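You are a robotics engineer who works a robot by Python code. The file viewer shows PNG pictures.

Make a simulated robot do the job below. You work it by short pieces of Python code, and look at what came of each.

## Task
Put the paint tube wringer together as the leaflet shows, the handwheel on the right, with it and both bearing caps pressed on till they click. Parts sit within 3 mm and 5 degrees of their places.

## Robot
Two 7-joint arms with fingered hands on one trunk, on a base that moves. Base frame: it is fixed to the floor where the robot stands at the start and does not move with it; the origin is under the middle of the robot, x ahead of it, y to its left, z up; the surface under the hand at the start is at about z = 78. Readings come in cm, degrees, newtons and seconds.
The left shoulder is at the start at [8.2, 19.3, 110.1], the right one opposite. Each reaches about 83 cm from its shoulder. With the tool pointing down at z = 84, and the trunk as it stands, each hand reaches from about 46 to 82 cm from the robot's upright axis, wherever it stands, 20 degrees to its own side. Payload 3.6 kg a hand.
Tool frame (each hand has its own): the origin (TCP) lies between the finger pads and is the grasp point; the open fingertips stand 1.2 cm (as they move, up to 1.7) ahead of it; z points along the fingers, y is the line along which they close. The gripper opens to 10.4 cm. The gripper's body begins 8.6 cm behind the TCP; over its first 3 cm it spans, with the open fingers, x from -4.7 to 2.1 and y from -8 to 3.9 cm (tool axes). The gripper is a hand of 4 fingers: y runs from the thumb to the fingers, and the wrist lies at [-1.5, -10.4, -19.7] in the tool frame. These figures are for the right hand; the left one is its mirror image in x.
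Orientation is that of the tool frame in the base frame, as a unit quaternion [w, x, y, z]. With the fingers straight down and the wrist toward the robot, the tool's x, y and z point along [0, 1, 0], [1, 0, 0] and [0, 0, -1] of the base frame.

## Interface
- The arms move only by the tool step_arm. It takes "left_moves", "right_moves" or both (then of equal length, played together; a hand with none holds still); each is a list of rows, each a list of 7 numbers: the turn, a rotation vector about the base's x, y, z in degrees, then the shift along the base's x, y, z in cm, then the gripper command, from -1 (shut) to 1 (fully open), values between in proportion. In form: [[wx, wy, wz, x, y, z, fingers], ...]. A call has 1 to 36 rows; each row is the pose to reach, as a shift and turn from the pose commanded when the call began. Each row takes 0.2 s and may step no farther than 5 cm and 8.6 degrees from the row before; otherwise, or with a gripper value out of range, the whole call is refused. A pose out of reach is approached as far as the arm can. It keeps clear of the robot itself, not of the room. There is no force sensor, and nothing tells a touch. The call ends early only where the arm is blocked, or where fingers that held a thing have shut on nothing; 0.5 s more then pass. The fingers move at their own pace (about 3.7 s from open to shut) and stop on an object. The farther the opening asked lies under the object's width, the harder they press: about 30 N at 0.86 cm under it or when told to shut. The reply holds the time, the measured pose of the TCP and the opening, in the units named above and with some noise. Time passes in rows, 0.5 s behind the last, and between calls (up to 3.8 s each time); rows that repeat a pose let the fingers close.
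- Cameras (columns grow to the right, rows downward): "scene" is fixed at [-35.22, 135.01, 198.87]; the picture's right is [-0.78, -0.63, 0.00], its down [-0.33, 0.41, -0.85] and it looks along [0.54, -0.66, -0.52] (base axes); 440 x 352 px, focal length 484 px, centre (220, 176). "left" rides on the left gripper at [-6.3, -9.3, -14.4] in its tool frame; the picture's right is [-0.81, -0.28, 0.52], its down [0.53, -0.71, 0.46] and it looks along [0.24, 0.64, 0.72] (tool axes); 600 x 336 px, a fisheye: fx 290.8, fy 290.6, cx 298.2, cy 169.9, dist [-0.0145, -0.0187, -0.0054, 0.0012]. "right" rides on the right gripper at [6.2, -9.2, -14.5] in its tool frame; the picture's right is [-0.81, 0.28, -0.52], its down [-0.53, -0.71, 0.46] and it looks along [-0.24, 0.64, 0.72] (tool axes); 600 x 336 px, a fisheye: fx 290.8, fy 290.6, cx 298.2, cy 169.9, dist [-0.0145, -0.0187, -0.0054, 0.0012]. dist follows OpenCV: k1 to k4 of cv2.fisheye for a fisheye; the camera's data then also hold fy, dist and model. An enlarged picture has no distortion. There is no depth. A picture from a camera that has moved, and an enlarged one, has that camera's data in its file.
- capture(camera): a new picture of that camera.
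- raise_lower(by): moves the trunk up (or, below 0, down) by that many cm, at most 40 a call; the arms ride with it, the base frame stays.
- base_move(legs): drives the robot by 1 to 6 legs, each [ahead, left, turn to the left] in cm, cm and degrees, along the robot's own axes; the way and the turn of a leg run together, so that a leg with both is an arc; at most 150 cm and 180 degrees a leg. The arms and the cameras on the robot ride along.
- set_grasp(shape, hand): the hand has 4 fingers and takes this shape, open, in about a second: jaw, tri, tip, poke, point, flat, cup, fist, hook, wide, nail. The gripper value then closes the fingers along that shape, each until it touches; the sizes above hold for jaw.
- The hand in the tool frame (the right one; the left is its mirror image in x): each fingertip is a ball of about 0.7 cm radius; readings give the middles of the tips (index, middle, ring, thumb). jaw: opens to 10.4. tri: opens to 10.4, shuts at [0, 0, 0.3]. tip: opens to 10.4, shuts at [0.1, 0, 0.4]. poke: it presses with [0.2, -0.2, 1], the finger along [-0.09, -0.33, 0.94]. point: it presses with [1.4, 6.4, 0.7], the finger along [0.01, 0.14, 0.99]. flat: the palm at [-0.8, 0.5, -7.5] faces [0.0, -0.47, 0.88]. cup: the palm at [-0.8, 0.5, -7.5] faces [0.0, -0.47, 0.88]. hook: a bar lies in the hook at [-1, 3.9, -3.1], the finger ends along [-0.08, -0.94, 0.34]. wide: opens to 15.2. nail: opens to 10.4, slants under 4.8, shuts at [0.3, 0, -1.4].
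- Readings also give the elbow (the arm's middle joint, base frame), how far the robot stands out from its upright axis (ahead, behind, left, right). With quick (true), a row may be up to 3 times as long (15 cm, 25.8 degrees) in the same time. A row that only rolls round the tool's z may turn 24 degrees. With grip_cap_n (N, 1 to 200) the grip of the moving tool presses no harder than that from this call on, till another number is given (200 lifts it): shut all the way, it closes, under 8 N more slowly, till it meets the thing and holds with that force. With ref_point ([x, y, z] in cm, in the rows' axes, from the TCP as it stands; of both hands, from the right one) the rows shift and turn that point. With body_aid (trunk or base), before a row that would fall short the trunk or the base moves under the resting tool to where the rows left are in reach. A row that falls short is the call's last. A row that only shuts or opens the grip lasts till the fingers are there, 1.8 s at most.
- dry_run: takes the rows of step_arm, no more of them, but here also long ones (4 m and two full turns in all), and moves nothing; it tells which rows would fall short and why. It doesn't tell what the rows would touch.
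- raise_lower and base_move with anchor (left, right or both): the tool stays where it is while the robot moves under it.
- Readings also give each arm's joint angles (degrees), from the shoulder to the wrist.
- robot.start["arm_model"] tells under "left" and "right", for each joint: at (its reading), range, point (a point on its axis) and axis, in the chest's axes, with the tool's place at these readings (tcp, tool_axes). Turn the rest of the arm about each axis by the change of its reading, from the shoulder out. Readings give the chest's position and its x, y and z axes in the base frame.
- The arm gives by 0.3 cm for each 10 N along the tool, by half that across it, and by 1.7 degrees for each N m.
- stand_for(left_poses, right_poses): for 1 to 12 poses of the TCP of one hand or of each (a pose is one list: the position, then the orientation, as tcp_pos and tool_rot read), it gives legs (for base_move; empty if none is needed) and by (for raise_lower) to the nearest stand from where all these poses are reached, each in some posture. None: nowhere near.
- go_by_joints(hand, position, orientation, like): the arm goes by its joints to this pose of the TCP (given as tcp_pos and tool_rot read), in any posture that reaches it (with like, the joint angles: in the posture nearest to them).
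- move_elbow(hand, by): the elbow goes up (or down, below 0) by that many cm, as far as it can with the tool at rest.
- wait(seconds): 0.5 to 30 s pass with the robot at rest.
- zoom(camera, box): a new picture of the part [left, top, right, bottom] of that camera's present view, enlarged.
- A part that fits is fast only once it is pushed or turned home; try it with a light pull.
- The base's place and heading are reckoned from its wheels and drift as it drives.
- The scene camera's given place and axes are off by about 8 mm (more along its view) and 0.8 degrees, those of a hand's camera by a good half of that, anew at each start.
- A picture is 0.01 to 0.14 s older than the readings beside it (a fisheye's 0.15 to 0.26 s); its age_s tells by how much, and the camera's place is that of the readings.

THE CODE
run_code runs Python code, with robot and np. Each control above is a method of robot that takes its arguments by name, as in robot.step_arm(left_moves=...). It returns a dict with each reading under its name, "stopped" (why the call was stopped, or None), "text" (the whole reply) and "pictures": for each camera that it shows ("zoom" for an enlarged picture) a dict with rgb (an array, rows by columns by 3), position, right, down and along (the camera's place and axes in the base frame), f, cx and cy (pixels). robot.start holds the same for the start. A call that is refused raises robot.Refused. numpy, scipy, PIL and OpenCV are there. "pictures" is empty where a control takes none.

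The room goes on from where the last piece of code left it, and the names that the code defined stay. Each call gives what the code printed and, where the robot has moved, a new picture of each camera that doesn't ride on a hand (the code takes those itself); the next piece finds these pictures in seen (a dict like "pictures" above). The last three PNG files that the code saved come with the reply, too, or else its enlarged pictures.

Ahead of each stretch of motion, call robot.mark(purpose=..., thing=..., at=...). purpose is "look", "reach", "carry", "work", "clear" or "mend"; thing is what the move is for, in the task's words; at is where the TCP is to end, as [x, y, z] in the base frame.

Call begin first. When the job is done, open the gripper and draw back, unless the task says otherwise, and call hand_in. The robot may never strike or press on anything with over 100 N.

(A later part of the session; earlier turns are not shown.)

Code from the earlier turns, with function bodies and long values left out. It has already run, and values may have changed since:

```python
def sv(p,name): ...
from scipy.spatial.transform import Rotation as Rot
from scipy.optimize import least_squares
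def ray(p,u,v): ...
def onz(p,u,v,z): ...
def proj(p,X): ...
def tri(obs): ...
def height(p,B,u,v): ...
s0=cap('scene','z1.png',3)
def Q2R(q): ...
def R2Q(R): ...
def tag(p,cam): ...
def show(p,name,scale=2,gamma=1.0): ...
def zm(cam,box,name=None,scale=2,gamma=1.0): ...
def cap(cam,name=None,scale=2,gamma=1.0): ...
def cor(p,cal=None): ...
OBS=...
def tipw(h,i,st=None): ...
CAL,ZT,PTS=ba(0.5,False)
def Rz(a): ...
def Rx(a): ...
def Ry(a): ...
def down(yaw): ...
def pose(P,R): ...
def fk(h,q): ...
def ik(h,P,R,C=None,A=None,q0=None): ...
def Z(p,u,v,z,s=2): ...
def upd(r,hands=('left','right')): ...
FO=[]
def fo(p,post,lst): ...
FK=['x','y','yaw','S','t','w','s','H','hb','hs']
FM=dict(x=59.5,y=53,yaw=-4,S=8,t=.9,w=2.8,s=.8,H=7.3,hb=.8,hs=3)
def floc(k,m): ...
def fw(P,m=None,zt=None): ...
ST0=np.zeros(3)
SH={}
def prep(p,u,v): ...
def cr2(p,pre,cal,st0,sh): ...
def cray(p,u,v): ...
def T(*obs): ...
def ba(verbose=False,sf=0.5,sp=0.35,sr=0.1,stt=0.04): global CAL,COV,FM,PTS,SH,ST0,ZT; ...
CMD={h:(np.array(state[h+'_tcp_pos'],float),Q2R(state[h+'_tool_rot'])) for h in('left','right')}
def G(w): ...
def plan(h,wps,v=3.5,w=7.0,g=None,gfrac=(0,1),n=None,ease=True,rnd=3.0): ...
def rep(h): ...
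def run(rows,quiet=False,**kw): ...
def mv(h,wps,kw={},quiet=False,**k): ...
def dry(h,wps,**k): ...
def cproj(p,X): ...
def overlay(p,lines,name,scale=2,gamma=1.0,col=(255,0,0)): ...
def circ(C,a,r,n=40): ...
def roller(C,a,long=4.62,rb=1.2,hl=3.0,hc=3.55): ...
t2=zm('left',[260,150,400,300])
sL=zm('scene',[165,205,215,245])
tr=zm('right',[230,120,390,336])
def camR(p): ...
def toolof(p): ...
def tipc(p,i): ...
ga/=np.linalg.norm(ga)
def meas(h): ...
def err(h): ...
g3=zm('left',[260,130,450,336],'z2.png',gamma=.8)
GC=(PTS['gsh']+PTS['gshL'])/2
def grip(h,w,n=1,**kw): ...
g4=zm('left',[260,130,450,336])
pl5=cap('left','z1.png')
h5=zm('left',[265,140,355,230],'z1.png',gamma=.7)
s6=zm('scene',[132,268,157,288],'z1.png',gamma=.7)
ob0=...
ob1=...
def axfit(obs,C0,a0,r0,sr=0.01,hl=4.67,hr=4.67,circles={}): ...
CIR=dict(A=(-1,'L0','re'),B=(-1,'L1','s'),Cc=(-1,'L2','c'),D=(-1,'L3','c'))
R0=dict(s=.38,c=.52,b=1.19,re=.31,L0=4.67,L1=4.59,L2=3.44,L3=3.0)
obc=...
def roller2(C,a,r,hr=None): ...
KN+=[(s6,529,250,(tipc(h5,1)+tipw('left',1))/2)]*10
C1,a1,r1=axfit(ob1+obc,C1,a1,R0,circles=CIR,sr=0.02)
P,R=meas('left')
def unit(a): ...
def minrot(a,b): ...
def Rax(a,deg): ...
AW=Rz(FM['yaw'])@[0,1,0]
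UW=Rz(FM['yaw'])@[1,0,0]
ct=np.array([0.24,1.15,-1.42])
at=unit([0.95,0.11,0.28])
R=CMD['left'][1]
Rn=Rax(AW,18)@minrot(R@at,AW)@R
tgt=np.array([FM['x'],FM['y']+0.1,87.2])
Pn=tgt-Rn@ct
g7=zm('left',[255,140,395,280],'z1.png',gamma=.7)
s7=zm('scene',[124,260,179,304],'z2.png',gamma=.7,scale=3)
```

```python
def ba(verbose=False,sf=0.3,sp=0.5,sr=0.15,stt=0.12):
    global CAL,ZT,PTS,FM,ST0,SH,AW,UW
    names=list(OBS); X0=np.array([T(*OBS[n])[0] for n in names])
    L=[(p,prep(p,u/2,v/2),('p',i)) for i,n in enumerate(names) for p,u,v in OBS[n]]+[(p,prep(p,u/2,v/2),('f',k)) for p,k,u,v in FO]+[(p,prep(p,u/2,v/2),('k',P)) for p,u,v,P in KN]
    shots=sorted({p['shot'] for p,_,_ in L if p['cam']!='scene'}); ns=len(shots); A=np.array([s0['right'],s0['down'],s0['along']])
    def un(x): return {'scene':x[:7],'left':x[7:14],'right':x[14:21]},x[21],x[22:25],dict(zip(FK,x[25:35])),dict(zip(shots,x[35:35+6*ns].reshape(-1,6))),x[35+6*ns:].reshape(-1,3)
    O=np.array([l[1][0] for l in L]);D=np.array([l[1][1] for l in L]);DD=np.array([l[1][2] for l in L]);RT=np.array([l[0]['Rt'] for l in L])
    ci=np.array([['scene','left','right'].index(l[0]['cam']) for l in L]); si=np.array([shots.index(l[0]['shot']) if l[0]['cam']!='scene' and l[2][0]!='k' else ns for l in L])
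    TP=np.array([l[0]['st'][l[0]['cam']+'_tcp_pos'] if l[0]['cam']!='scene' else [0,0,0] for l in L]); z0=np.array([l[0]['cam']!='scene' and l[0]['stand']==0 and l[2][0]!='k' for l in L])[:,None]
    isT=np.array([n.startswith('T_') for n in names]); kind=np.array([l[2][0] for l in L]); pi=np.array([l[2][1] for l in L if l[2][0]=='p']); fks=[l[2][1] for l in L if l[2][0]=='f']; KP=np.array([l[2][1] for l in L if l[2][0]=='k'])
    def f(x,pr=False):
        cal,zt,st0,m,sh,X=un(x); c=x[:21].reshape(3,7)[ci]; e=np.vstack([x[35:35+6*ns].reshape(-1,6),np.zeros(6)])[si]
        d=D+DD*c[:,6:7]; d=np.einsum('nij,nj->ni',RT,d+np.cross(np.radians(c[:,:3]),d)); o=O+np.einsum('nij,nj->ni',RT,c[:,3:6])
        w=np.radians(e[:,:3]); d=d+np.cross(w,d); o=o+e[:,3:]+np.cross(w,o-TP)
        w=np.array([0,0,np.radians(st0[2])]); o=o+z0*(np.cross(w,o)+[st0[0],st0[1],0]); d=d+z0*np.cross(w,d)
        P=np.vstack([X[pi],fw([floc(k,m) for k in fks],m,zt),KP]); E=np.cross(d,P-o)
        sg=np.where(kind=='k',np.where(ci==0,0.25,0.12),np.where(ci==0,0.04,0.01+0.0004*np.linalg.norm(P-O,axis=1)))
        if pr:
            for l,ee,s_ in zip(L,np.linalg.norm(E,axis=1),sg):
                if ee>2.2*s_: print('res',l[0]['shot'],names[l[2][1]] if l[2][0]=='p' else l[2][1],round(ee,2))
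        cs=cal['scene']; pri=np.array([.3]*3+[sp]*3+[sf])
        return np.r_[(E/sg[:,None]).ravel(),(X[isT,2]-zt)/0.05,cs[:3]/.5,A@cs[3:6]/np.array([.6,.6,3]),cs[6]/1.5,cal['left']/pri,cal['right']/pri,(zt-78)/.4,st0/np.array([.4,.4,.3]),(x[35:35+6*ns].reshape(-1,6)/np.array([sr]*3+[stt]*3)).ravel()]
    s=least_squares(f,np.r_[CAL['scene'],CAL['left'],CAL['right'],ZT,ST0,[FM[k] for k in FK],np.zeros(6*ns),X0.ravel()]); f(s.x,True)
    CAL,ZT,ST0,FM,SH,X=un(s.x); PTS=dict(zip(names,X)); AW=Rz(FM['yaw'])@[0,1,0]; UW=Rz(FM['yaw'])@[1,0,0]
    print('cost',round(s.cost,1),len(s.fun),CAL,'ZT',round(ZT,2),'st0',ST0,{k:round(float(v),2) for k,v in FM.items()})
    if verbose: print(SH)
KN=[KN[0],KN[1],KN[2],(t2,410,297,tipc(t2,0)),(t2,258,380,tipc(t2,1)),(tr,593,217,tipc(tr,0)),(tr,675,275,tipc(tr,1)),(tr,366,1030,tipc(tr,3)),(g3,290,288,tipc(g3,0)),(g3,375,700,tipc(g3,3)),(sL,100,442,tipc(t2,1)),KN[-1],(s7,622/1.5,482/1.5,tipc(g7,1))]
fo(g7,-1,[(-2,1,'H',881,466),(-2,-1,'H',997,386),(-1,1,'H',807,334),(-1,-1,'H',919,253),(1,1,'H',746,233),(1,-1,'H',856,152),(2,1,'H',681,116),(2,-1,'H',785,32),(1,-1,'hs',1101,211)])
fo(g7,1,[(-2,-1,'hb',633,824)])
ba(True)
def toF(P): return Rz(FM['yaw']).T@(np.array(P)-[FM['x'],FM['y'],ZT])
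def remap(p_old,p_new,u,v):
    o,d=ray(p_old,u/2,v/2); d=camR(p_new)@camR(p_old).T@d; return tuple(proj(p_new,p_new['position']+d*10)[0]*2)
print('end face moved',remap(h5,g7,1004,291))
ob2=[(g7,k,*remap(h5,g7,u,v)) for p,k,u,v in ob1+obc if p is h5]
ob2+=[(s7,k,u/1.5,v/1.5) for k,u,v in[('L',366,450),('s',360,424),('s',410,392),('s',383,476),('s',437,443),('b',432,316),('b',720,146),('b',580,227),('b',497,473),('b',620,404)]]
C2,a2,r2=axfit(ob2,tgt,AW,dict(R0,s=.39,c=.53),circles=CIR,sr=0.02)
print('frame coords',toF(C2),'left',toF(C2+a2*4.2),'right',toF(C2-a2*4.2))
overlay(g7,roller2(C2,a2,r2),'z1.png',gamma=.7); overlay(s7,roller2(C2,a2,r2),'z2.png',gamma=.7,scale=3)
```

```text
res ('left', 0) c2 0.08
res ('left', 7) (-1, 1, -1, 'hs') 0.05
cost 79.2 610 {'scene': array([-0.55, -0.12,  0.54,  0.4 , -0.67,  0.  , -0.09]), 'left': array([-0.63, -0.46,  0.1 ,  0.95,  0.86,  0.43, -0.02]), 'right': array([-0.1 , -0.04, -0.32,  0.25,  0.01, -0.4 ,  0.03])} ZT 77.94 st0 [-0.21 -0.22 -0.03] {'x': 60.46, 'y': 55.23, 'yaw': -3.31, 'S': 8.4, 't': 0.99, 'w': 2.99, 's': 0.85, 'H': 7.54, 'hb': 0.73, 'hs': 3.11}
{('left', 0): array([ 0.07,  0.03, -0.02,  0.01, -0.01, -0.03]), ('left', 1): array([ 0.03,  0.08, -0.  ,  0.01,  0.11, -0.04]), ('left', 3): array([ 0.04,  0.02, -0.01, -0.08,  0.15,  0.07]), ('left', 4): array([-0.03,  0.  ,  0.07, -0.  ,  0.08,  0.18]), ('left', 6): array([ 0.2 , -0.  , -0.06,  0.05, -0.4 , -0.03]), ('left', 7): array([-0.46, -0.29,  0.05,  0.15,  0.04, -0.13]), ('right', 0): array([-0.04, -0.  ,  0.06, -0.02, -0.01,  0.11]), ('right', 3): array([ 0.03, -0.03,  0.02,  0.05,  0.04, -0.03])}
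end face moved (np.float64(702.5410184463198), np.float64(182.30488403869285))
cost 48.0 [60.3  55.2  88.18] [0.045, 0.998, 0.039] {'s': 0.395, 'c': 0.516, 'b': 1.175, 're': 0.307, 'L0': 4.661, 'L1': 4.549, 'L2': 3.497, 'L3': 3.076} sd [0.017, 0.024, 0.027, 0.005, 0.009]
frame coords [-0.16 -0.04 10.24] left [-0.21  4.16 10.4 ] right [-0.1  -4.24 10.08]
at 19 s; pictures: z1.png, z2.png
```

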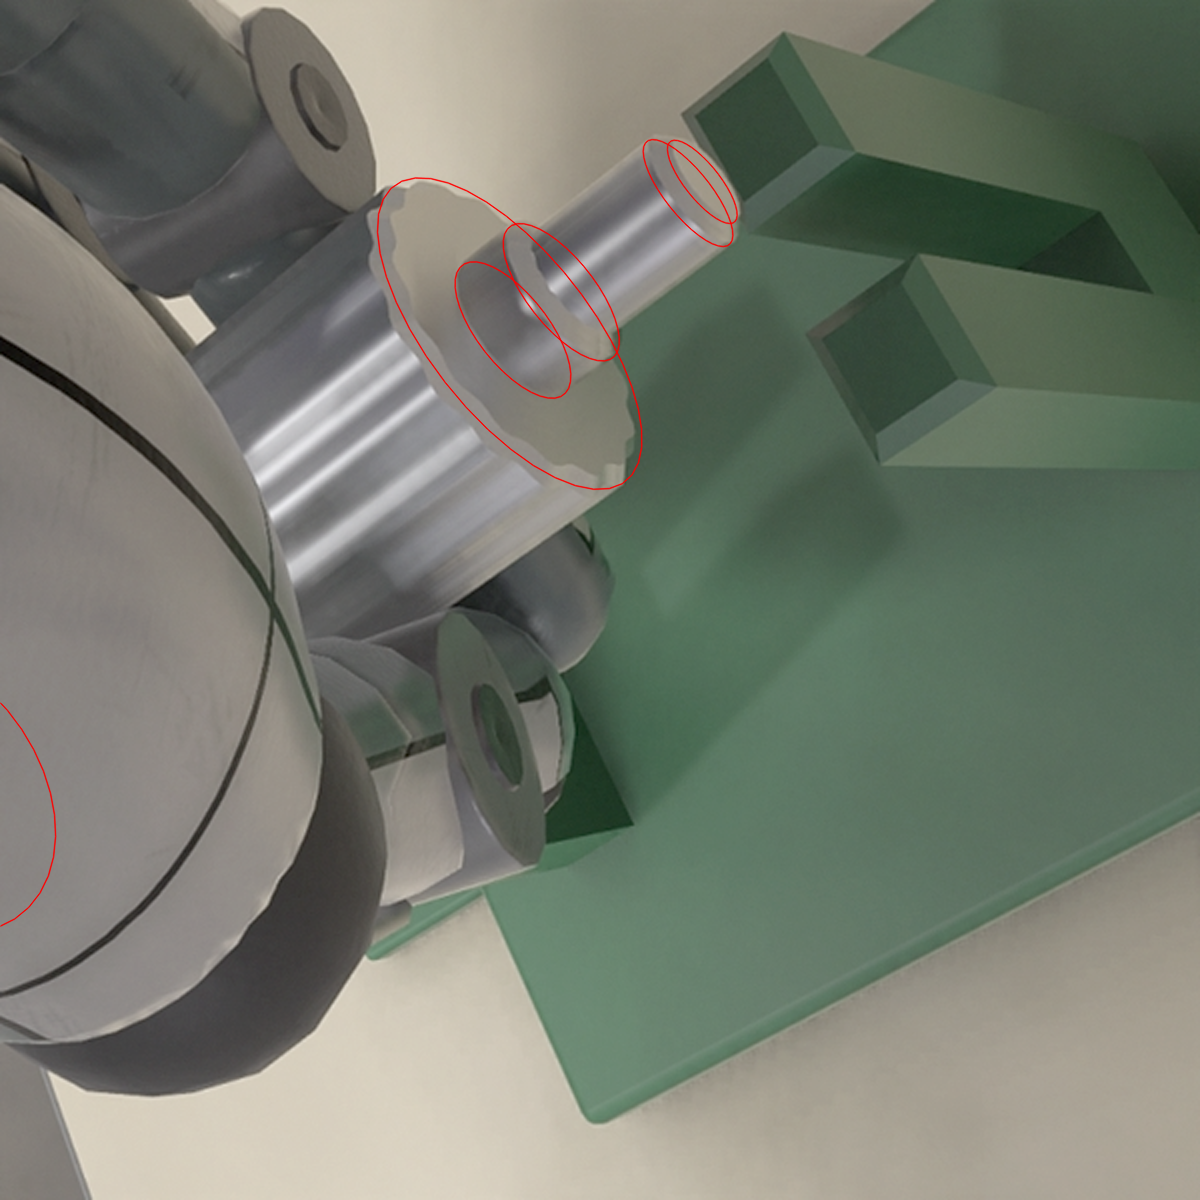

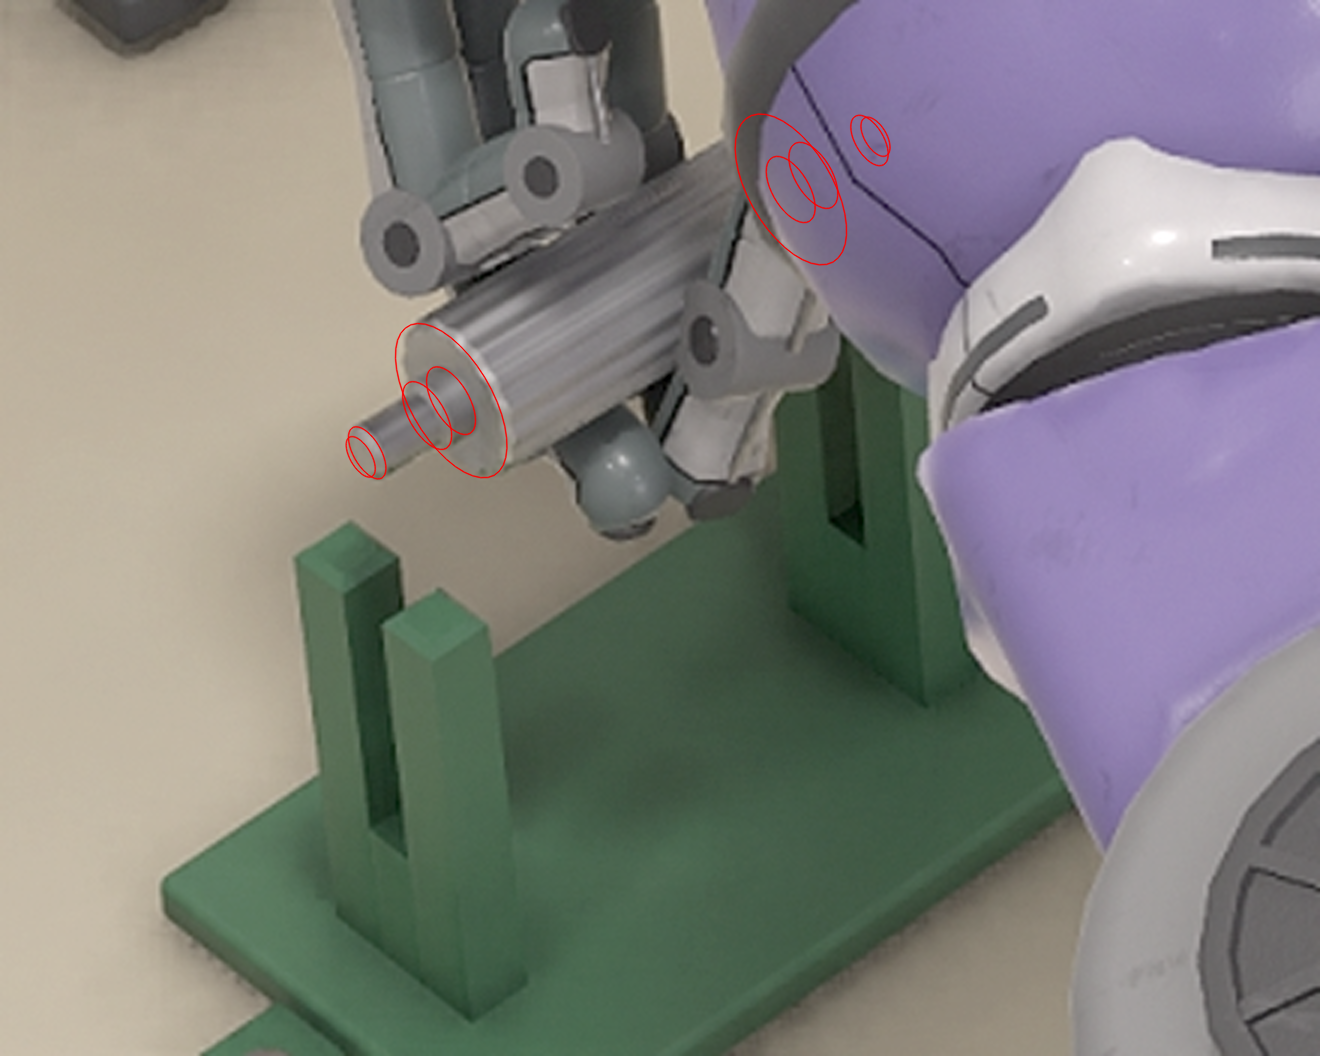

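```python
def objmove(h,C,Ct,dR=np.eye(3)):
    P,R=CMD[h]; return (np.array(Ct)+dR@(P-np.array(C)),dR@R)
a2m=unit(a2*0.8+AW*0.2)
mv('left',[objmove('left',C2,fw([0,0,8.2]),minrot(a2m,AW))],v=0.8)
```

```text
left tcp [59.17 55.46 84.12] dP [ 0.06  0.18 -0.02] dR [ 0.04 -0.12 -0.35] w 0.48 q [95.4, 39.1, -60.7, 100.0, 47.2, -95.8, 28.2] elbow [31.15, 66.48, 99.83] t 20.2 chest [16.23, 24.18, 111.29]
  tips [[-0.88, 0.67, 0.37], [0.87, 0.31, 0.21], [2.46, -0.42, -6.6], [-0.21, -0.13, 0.07]]
at 20 s; pictures: scene
```

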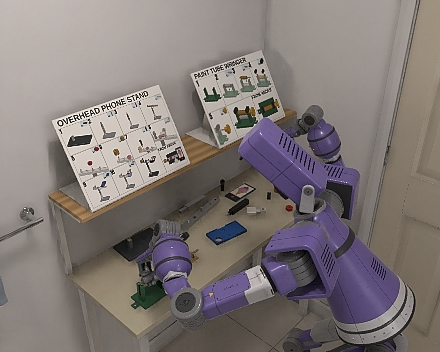

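```python
g8=zm('left',[280,115,390,225],'z1.png',gamma=.7); s8=zm('scene',[124,260,179,304],'z2.png',gamma=.7,scale=3)
```

```text
at 20 s; pictures: z1.png, z2.png
```

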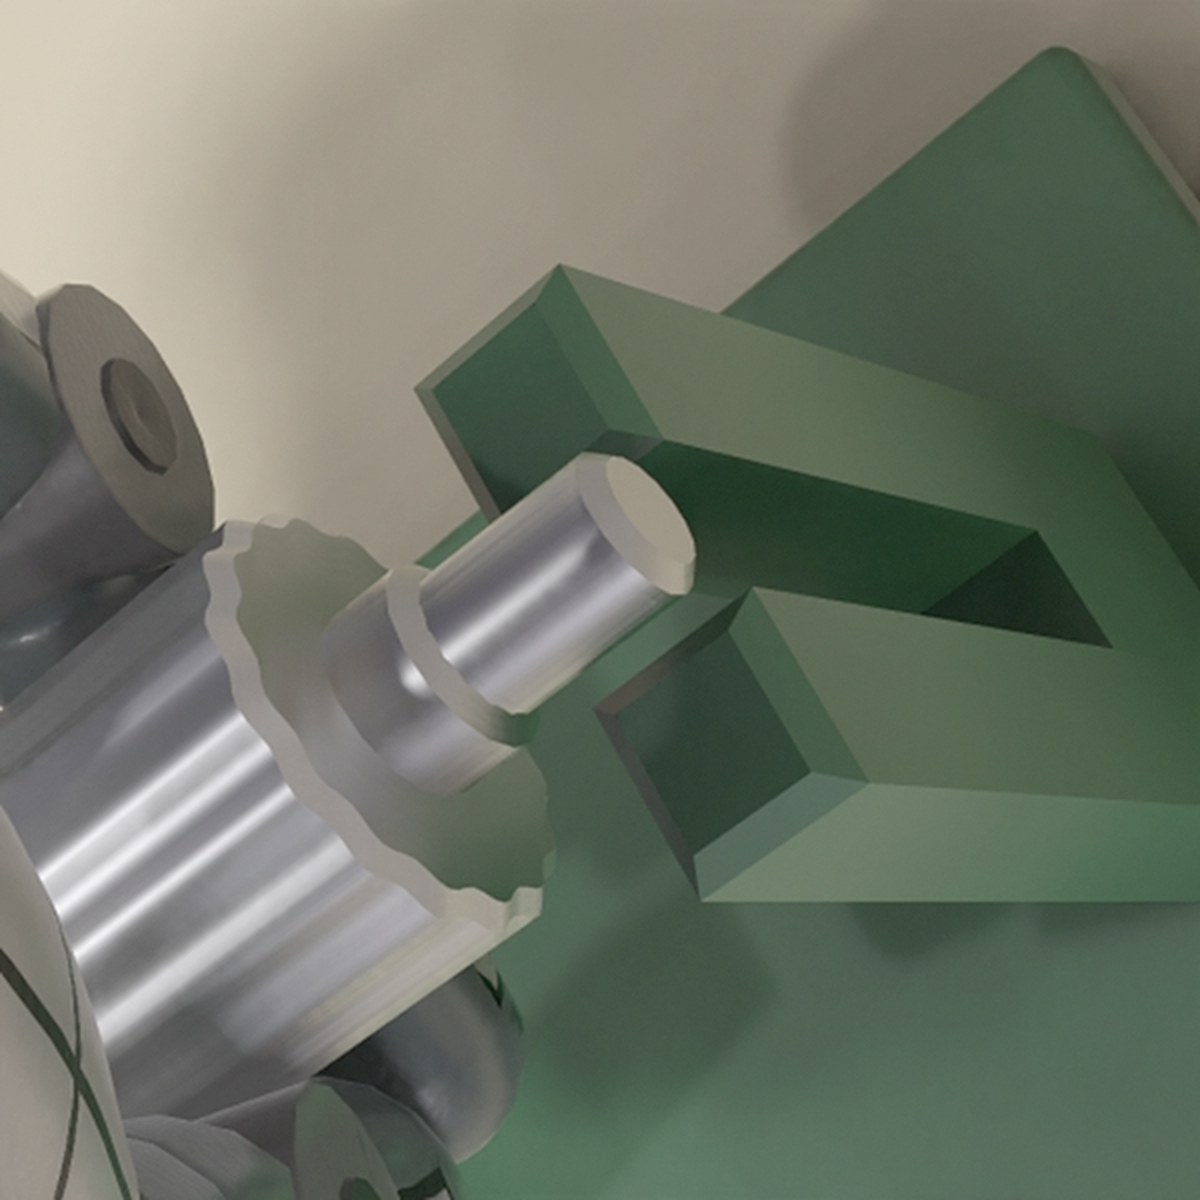

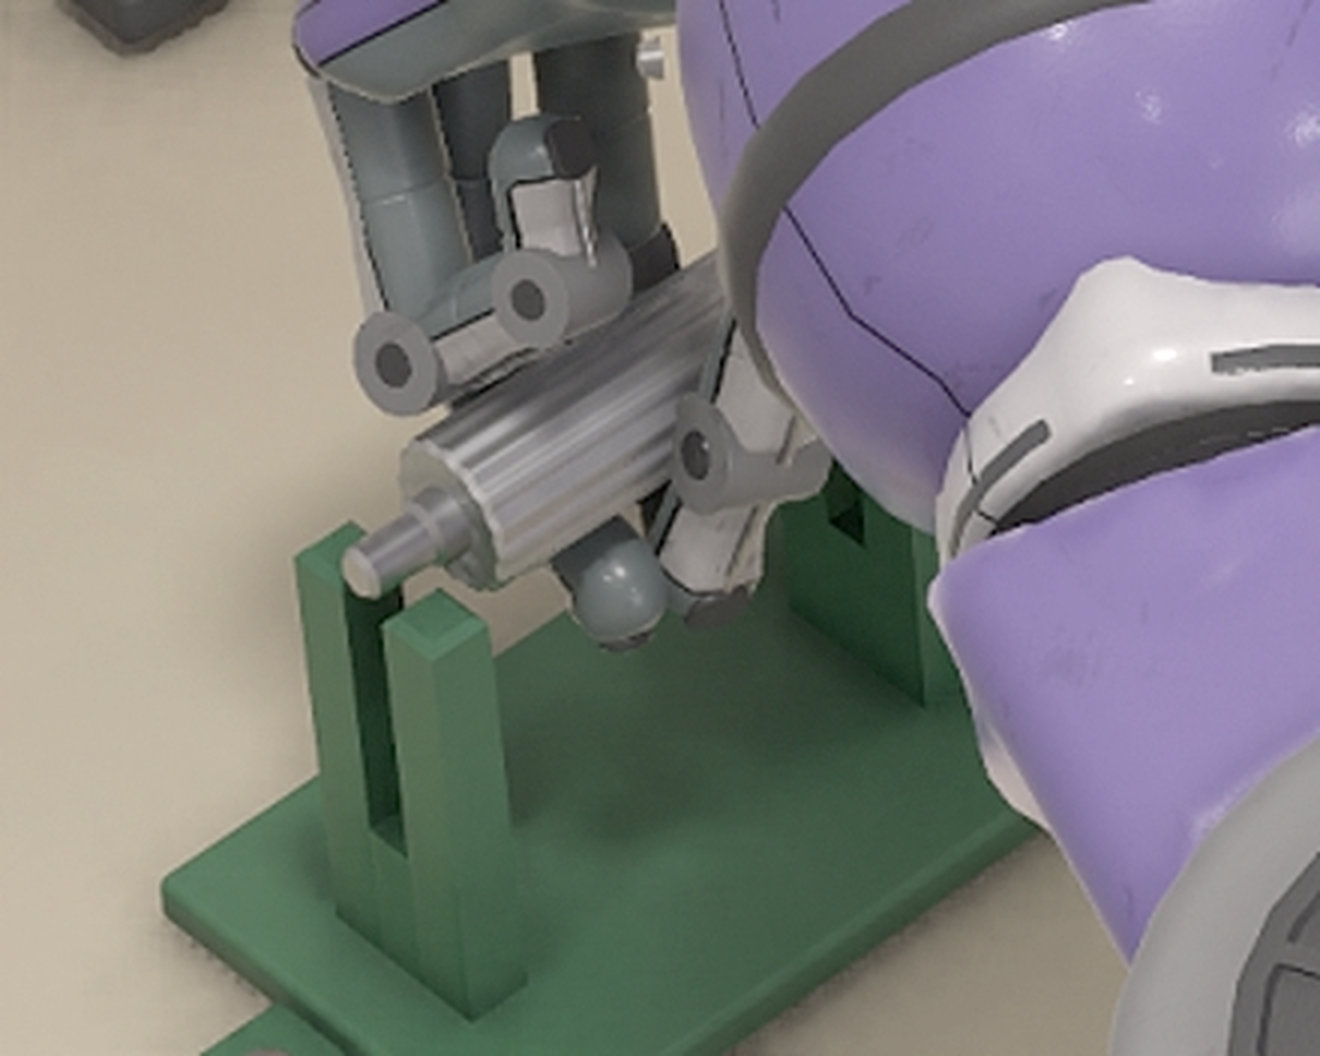

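```python
fo(g8,-1,[(-2,1,'H',699,901),(-2,-1,'H',868,784),(-1,1,'H',593,709),(-1,-1,'H',752,586),(1,-1,'H',664,440),(2,1,'H',413,387),(2,-1,'H',560,263),(1,-1,'hs',1037,530)])
ba()
ob3=[(g8,k,*remap(h5,g8,u,v)) for p,k,u,v in ob1+obc if p is h5]; print(ob3[0][1:])
ob3+=[(s8,k,u/1.5,v/1.5) for k,u,v in[('L',358,575),('s',352,546),('s',405,513),('s',378,598),('s',432,564),('b',426,438),('b',713,255),('b',490,592),('b',612,516)]]
C3,a3,r3=axfit(ob3,fw([0,0,8.2]),AW,dict(R0,s=.39,c=.53),circles=CIR,sr=0.02)
print('frame coords',toF(C3),'left',toF(C3+a3*4.2),'right',toF(C3-a3*4.2))
P,R=meas('left'); print(R.T@(C3-P),R.T@a3,[toF(tipw('left',i)) for i in range(4)])
```

```text
res ('left', 0) c2 0.08
res ('left', 7) (-1, 1, -1, 'hs') 0.05
cost 80.8 640 {'scene': array([-0.55, -0.11,  0.55,  0.43, -0.77, -0.03, -0.03]), 'left': array([-0.63, -0.45,  0.07,  0.94,  0.85,  0.4 ,  0.01]), 'right': array([-0.1 , -0.03, -0.33,  0.25,  0.  , -0.42,  0.03])} ZT 77.98 st0 [-0.22 -0.21 -0.03] {'x': 60.42, 'y': 55.24, 'yaw': -3.3, 'S': 8.39, 't': 0.99, 'w': 2.99, 's': 0.85, 'H': 7.55, 'hb': 0.74, 'hs': 3.12}
('R', np.float64(645.6059646196703), np.float64(515.0788763807949))
cost 22.4 [60.41 55.27 86.07] [0.065, 0.998, 0.005] {'s': 0.394, 'c': 0.515, 'b': 1.175, 're': 0.302, 'L0': 4.667, 'L1': 4.559, 'L2': 3.507, 'L3': 3.084} sd [0.017, 0.024, 0.029, 0.005, 0.009]
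frame coords [-0.    0.03  8.09] left [0.03 4.23 8.11] right [-0.04 -4.17  8.07]
[ 0.39  0.67 -2.2 ] [0.96 0.09 0.25] [array([-0.73, -0.55,  5.37]), array([-1.03,  1.06,  6.1 ]), array([ 0.35,  0.77, 12.98]), array([-1.4 , -0.05,  6.06])]
at 20 s; pictures: none, as the robot has not moved
```

```python
w=[objmove('left',C3,fw([0,0,6.9])),objmove('left',C3,fw([0,0,4.8]),Rax(AW,-15))]
mv('left',w,v=0.55,w=3.5,rnd=0.3)
print([toF(tipw('left',i)) for i in range(4)],err('left'))
g9=zm('left',[255,120,415,280],'z1.png',gamma=.7); s9=zm('scene',[124,264,179,308],'z2.png',gamma=.7,scale=3)
```

```text
left tcp [59.71 55.24 80.75] dP [0.05 0.02 0.18] dR [-0.28 -0.12 -0.34] w 0.39 q [86.5, 45.9, -61.9, 110.0, 34.1, -80.8, 37.9] elbow [26.58, 68.06, 97.41] t 22.4 chest [16.25, 24.18, 111.21]
  tips [[-0.88, 0.67, 0.37], [0.87, 0.31, 0.21], [2.46, -0.42, -6.6], [-0.21, -0.13, 0.07]]
[array([ 0.01, -0.74,  2.16]), array([-0.47,  0.87,  2.78]), array([-0.93,  0.63,  9.79]), array([-0.82, -0.24,  2.66])] (array([0.03, 0.02, 0.11]), array([-0.33, -0.18, -0.27]))
at 22 s; pictures: scene, z1.png, z2.png
```

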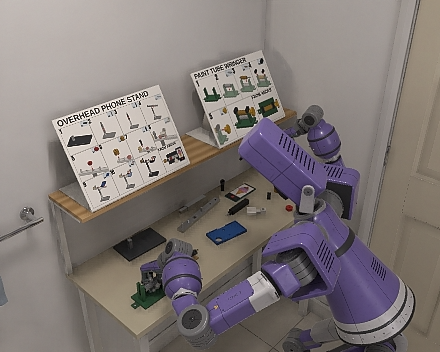

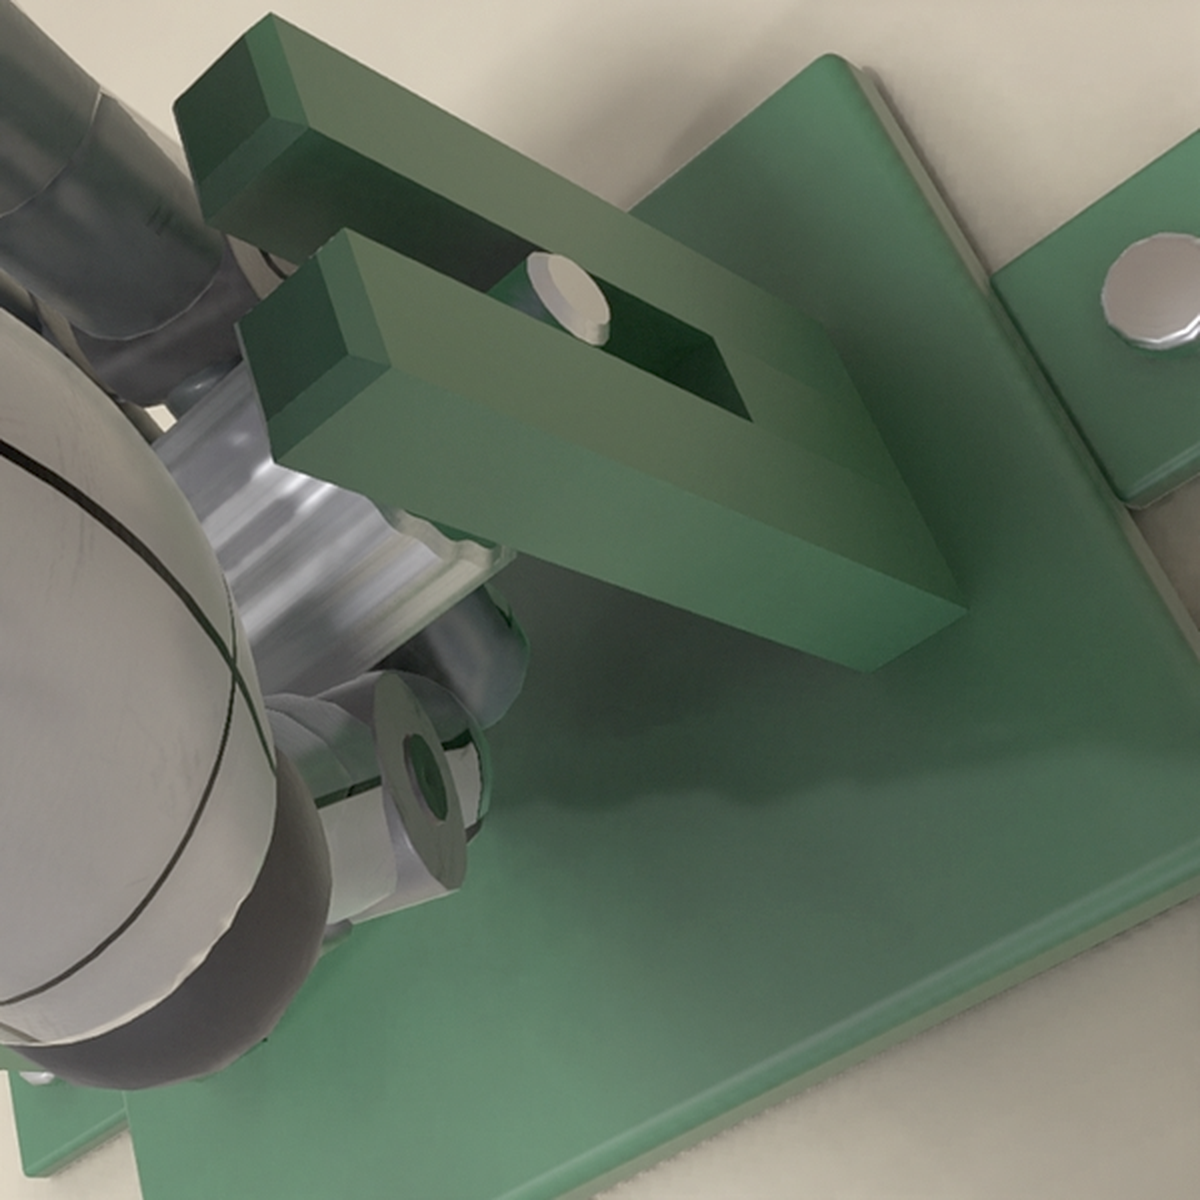

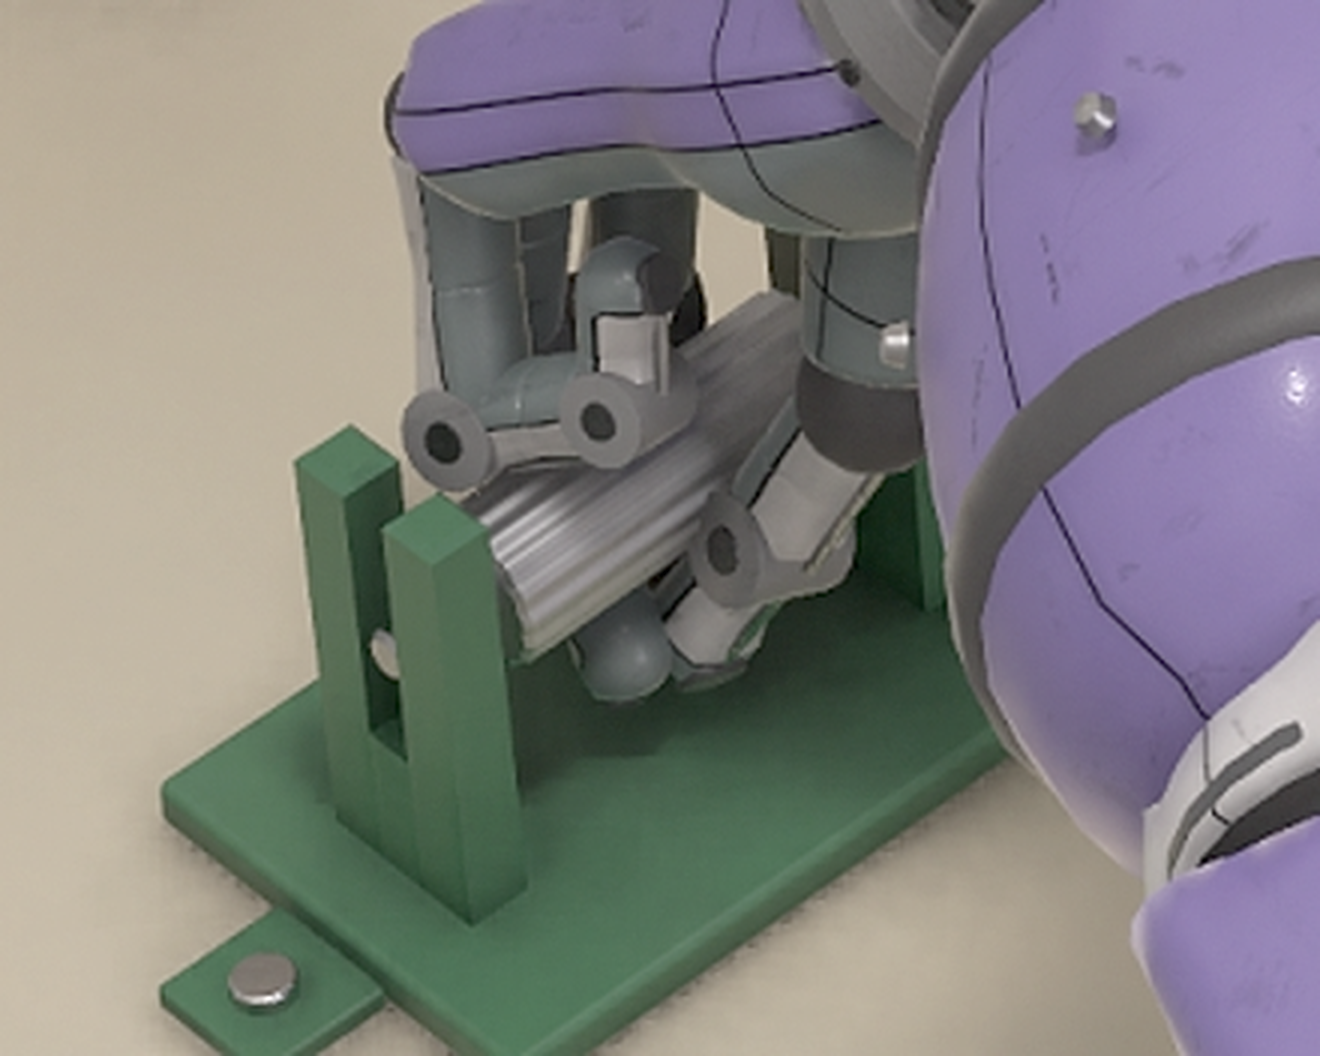

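```python
robot.mark(purpose='clear',thing='grey roller',at=[60.3,55.2,89])
P,R=CMD['left']
mv('left',[(P+UW*0.55+[0,0,-0.3],R)],n=8,g=G(3.9),ease=False)
print([toF(tipw('left',i)) for i in range(4)])
g9=zm('left',[255,120,415,280],'z1.png',gamma=.7); s9=zm('scene',[124,264,179,308],'z2.png',gamma=.7,scale=2)
zb=ZT+2.0
print('brass shaft ends',Z(g4,1165,680,zb),Z(g4,800,866,zb),Z(g4,125,1192,zb),Z(pl5,942,272,zb),Z(pl5,1093,156,zb))
```

```text
left tcp [60.34 55.31 80.41] dP [0.13 0.13 0.14] dR [-0.28 -0.12 -0.34] w 3.92 q [86.6, 45.1, -62.0, 108.5, 33.9, -80.2, 37.3] elbow [27.38, 68.13, 97.05] t 25.3 chest [16.25, 24.17, 111.21]
  tips [[-0.86, 2.64, 0.43], [0.89, 2.67, 0.45], [2.52, -0.72, -5.51], [0.01, -2.68, 0.28]]
[array([ 2.59, -0.43,  1.7 ]), array([2.49, 1.26, 2.13]), array([-0.67,  1.04,  8.43]), array([-2.76, -0.09,  2.26])]
brass shaft ends [62.45 29.   79.98] [62.57 32.5  79.98] [62.98 40.25 79.98] [63.26 40.56 79.98] [62.52 29.18 79.98]
at 25 s; pictures: scene, z1.png, z2.png
```

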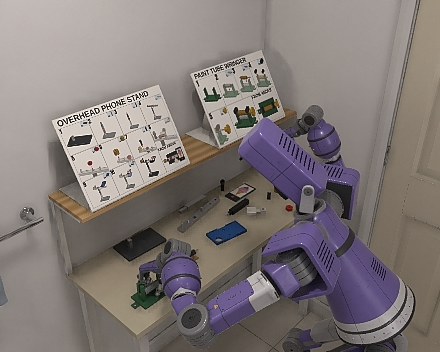

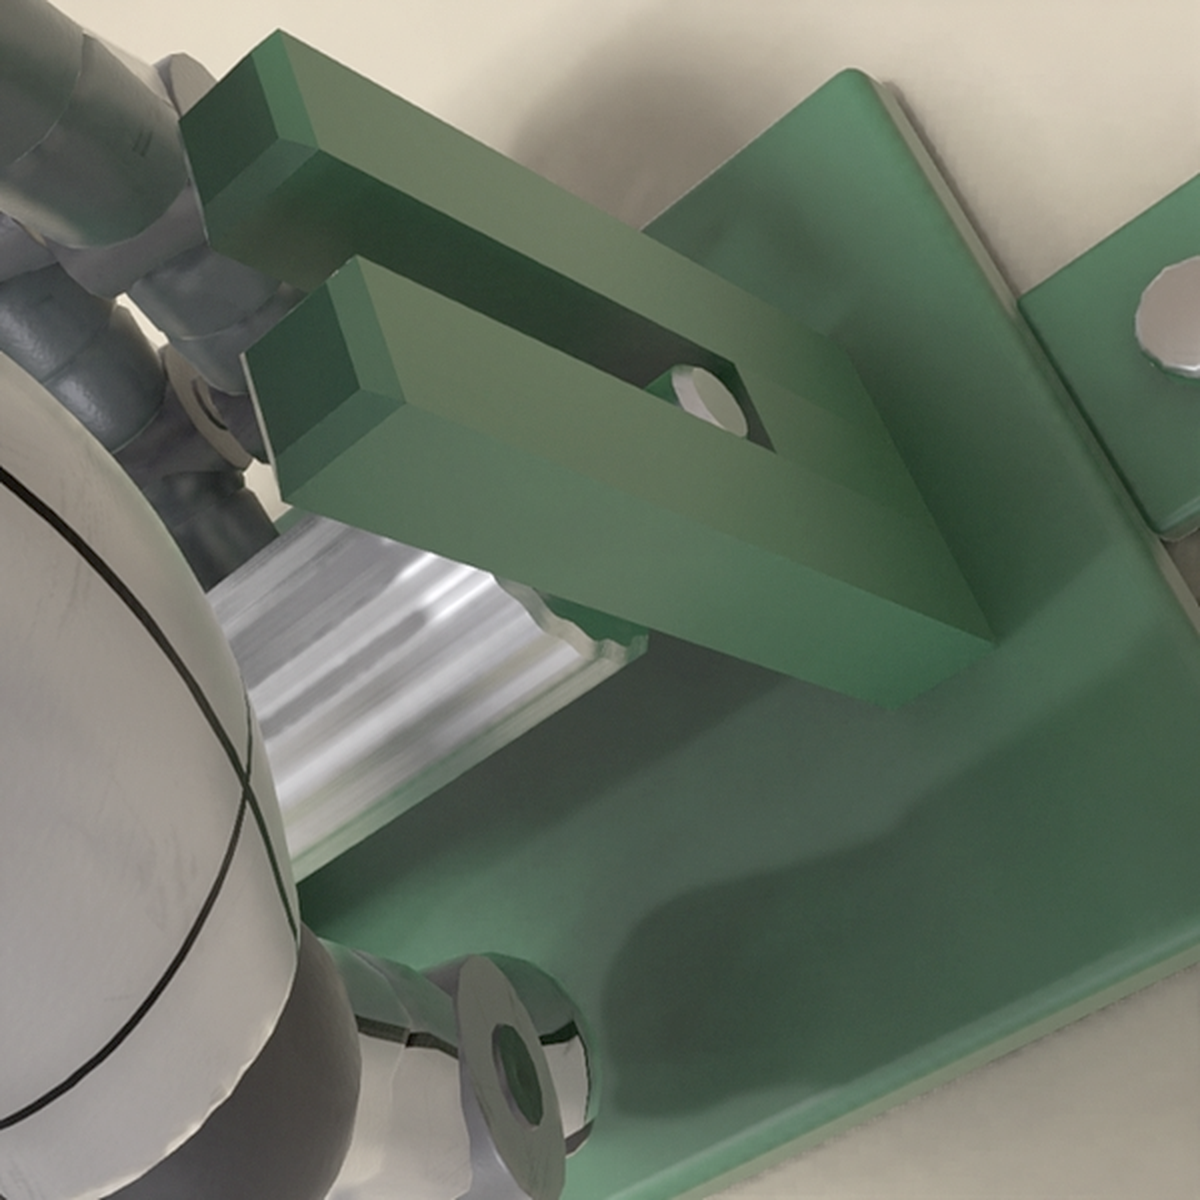

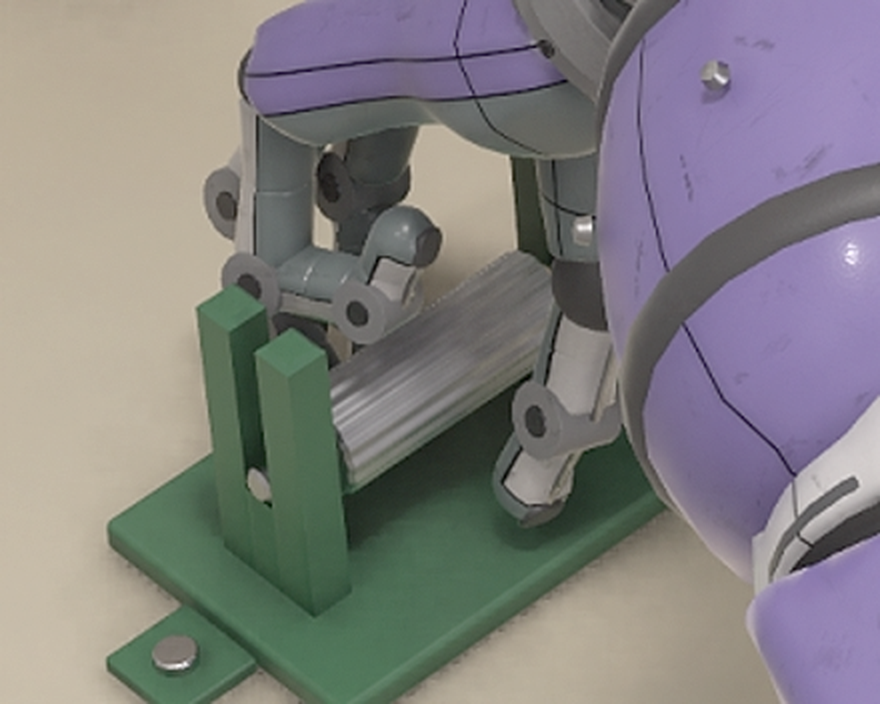

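```python
bp=np.array([62.68,35.6,79.9])
robot.mark(purpose='reach',thing='brass roller',at=bp.tolist())
P,R=CMD['left']
Rh=Rot.from_matrix([R,down(-2.9)]).mean().as_matrix()
w=[(P+[0,0,5],R),(P+[0,-0.3,9.5],Rh),(bp+[0,0.5,7.5],down(-2.9)),(bp,down(-2.9))]
x=plan('left',w,v=2.5,rnd=3); print(len(x)); print((x[:,3:6]+P).round(1).tolist())
run({'left':x})
print(err('left'))
```

```text
16
[[60.2, 55.2, 81.1], [60.2, 55.2, 82.7], [60.2, 55.1, 85.2], [60.2, 55.0, 87.6], [60.4, 53.6, 89.3], [60.7, 51.2, 89.3], [61.0, 48.8, 89.0], [61.3, 46.4, 88.7], [61.6, 44.0, 88.4], [62.0, 41.6, 88.1], [62.3, 39.2, 87.8], [62.6, 37.0, 86.9], [62.7, 35.9, 84.8], [62.7, 35.8, 82.3], [62.7, 35.7, 80.7], [62.7, 35.6, 79.9]]
left tcp [62.63 35.63 80.06] dP [-0.05  0.03  0.16] dR [-0.17 -0.32 -0.34] w 3.93 q [86.4, 23.9, -65.0, 105.3, 30.9, -81.1, 50.1] elbow [34.04, 59.05, 93.74] t 29.0 chest [16.24, 24.17, 111.23]
  tips [[-0.86, 2.64, 0.43], [0.89, 2.67, 0.45], [2.52, -0.72, -5.51], [0.01, -2.68, 0.28]]
(array([-0.03,  0.03,  0.15]), array([-0.22, -0.33, -0.35]))
at 29 s; pictures: scene
```

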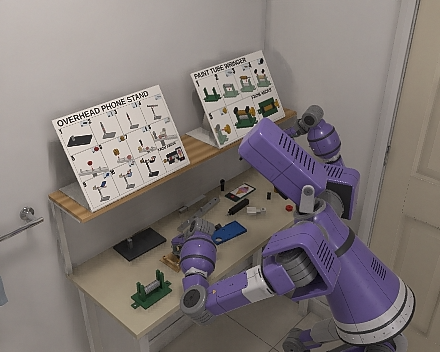

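```python
k1=zm('left',[260,130,450,300],'z1.png',gamma=.7); print(k1['position'],toolof(k1)[0])
Cb=np.array([62.8,35.88,80.03]); ab=Rz(-3.2)@[0,1,0]
overlay(k1,roller2(Cb,ab,r3,7.0),'z1.png',gamma=.7)
s9=zm('scene',[124,264,179,308],'z2.png',gamma=.7,scale=2)
```

```text
[52.98 29.88 94.37] [62.68 35.63 80.03]
at 29 s; pictures: z1.png, z2.png
```

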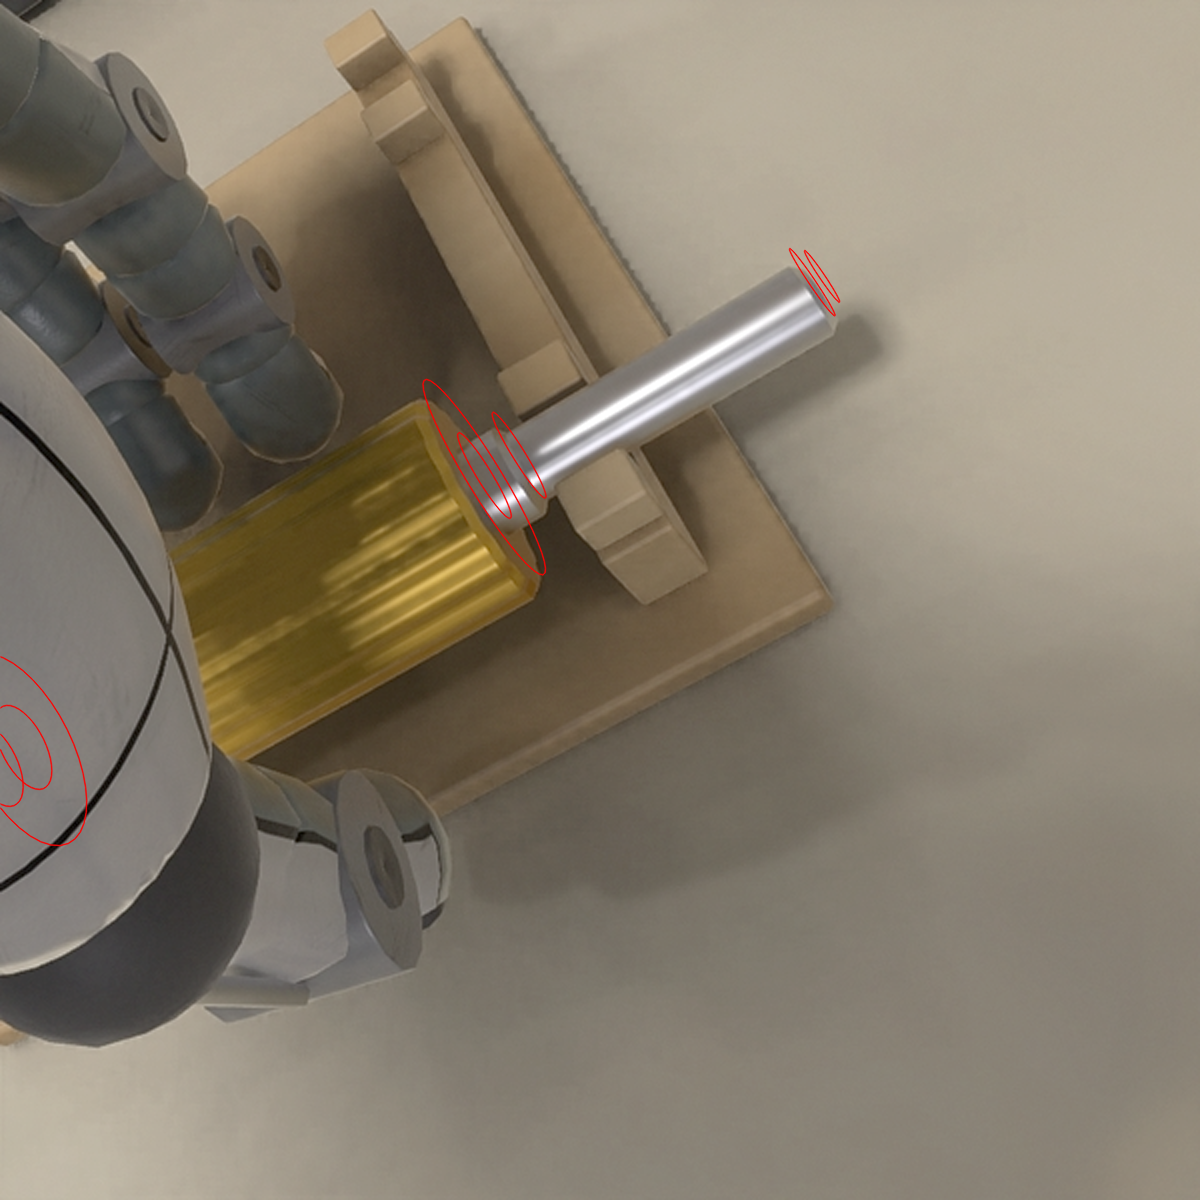

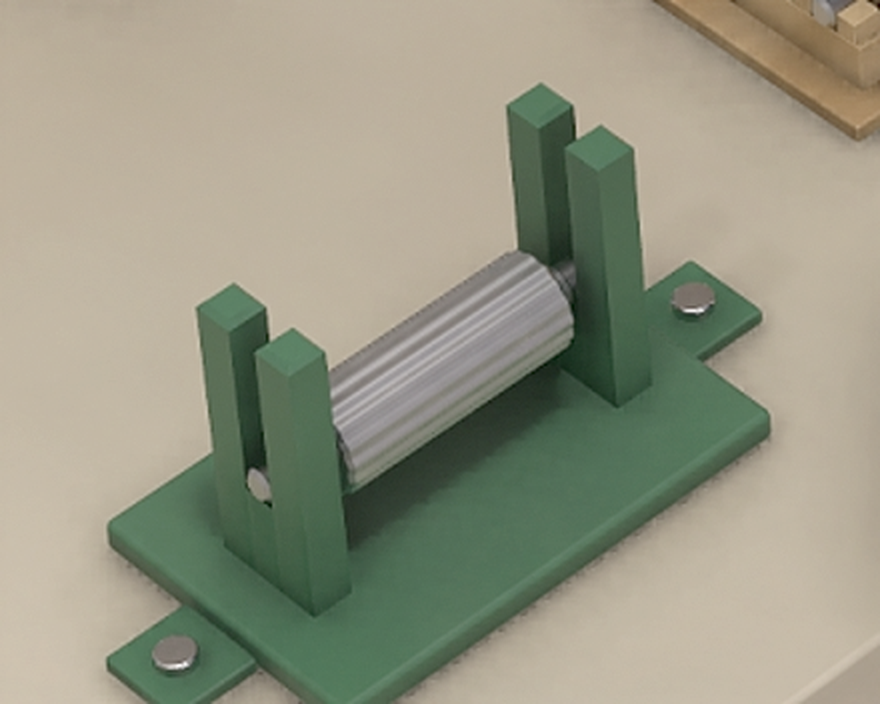

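```python
grip('left',1.85,2,grip_cap_n=10)
robot.mark(purpose='carry',thing='brass roller',at=[60.4,55.0,84.0])
P,R=CMD['left']
mv('left',[(P+[0,0,2.0],R)],v=1.0)
```

```text
left tcp [62.67 35.63 80.01] dP [-0.01  0.03  0.11] dR [-0.17 -0.32 -0.34] w 1.94 q [86.4, 23.9, -65.0, 105.2, 30.9, -81.0, 50.1] elbow [34.04, 59.05, 93.74] t 30.7 chest [16.26, 24.17, 111.23]
  tips [[-0.88, 1.57, 0.37], [0.94, 1.48, 0.52], [2.54, -0.63, -6.21], [-0.03, -1.75, 0.24]]
left tcp [62.71 35.85 82.08] dP [0.03 0.25 0.18] dR [-0.17 -0.32 -0.34] w 1.95 q [88.9, 24.2, -64.8, 106.6, 33.3, -83.1, 50.6] elbow [34.69, 59.57, 94.62] t 32.2 chest [16.25, 24.17, 111.25]
  tips [[-0.79, 1.11, 0.22], [0.96, 1.1, 0.1], [2.5, -0.59, -6.19], [-0.14, -1.08, 0.0]]
at 32 s; pictures: scene
```

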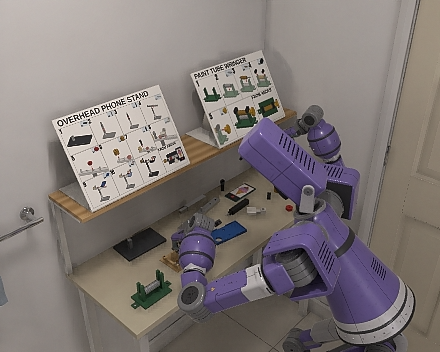

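```python
k2=zm('left',[260,130,450,300],'z1.png',gamma=.7); s10=zm('scene',[156,236,196,268],'z2.png',gamma=.7)
```

```text
at 32 s; pictures: z1.png, z2.png
```

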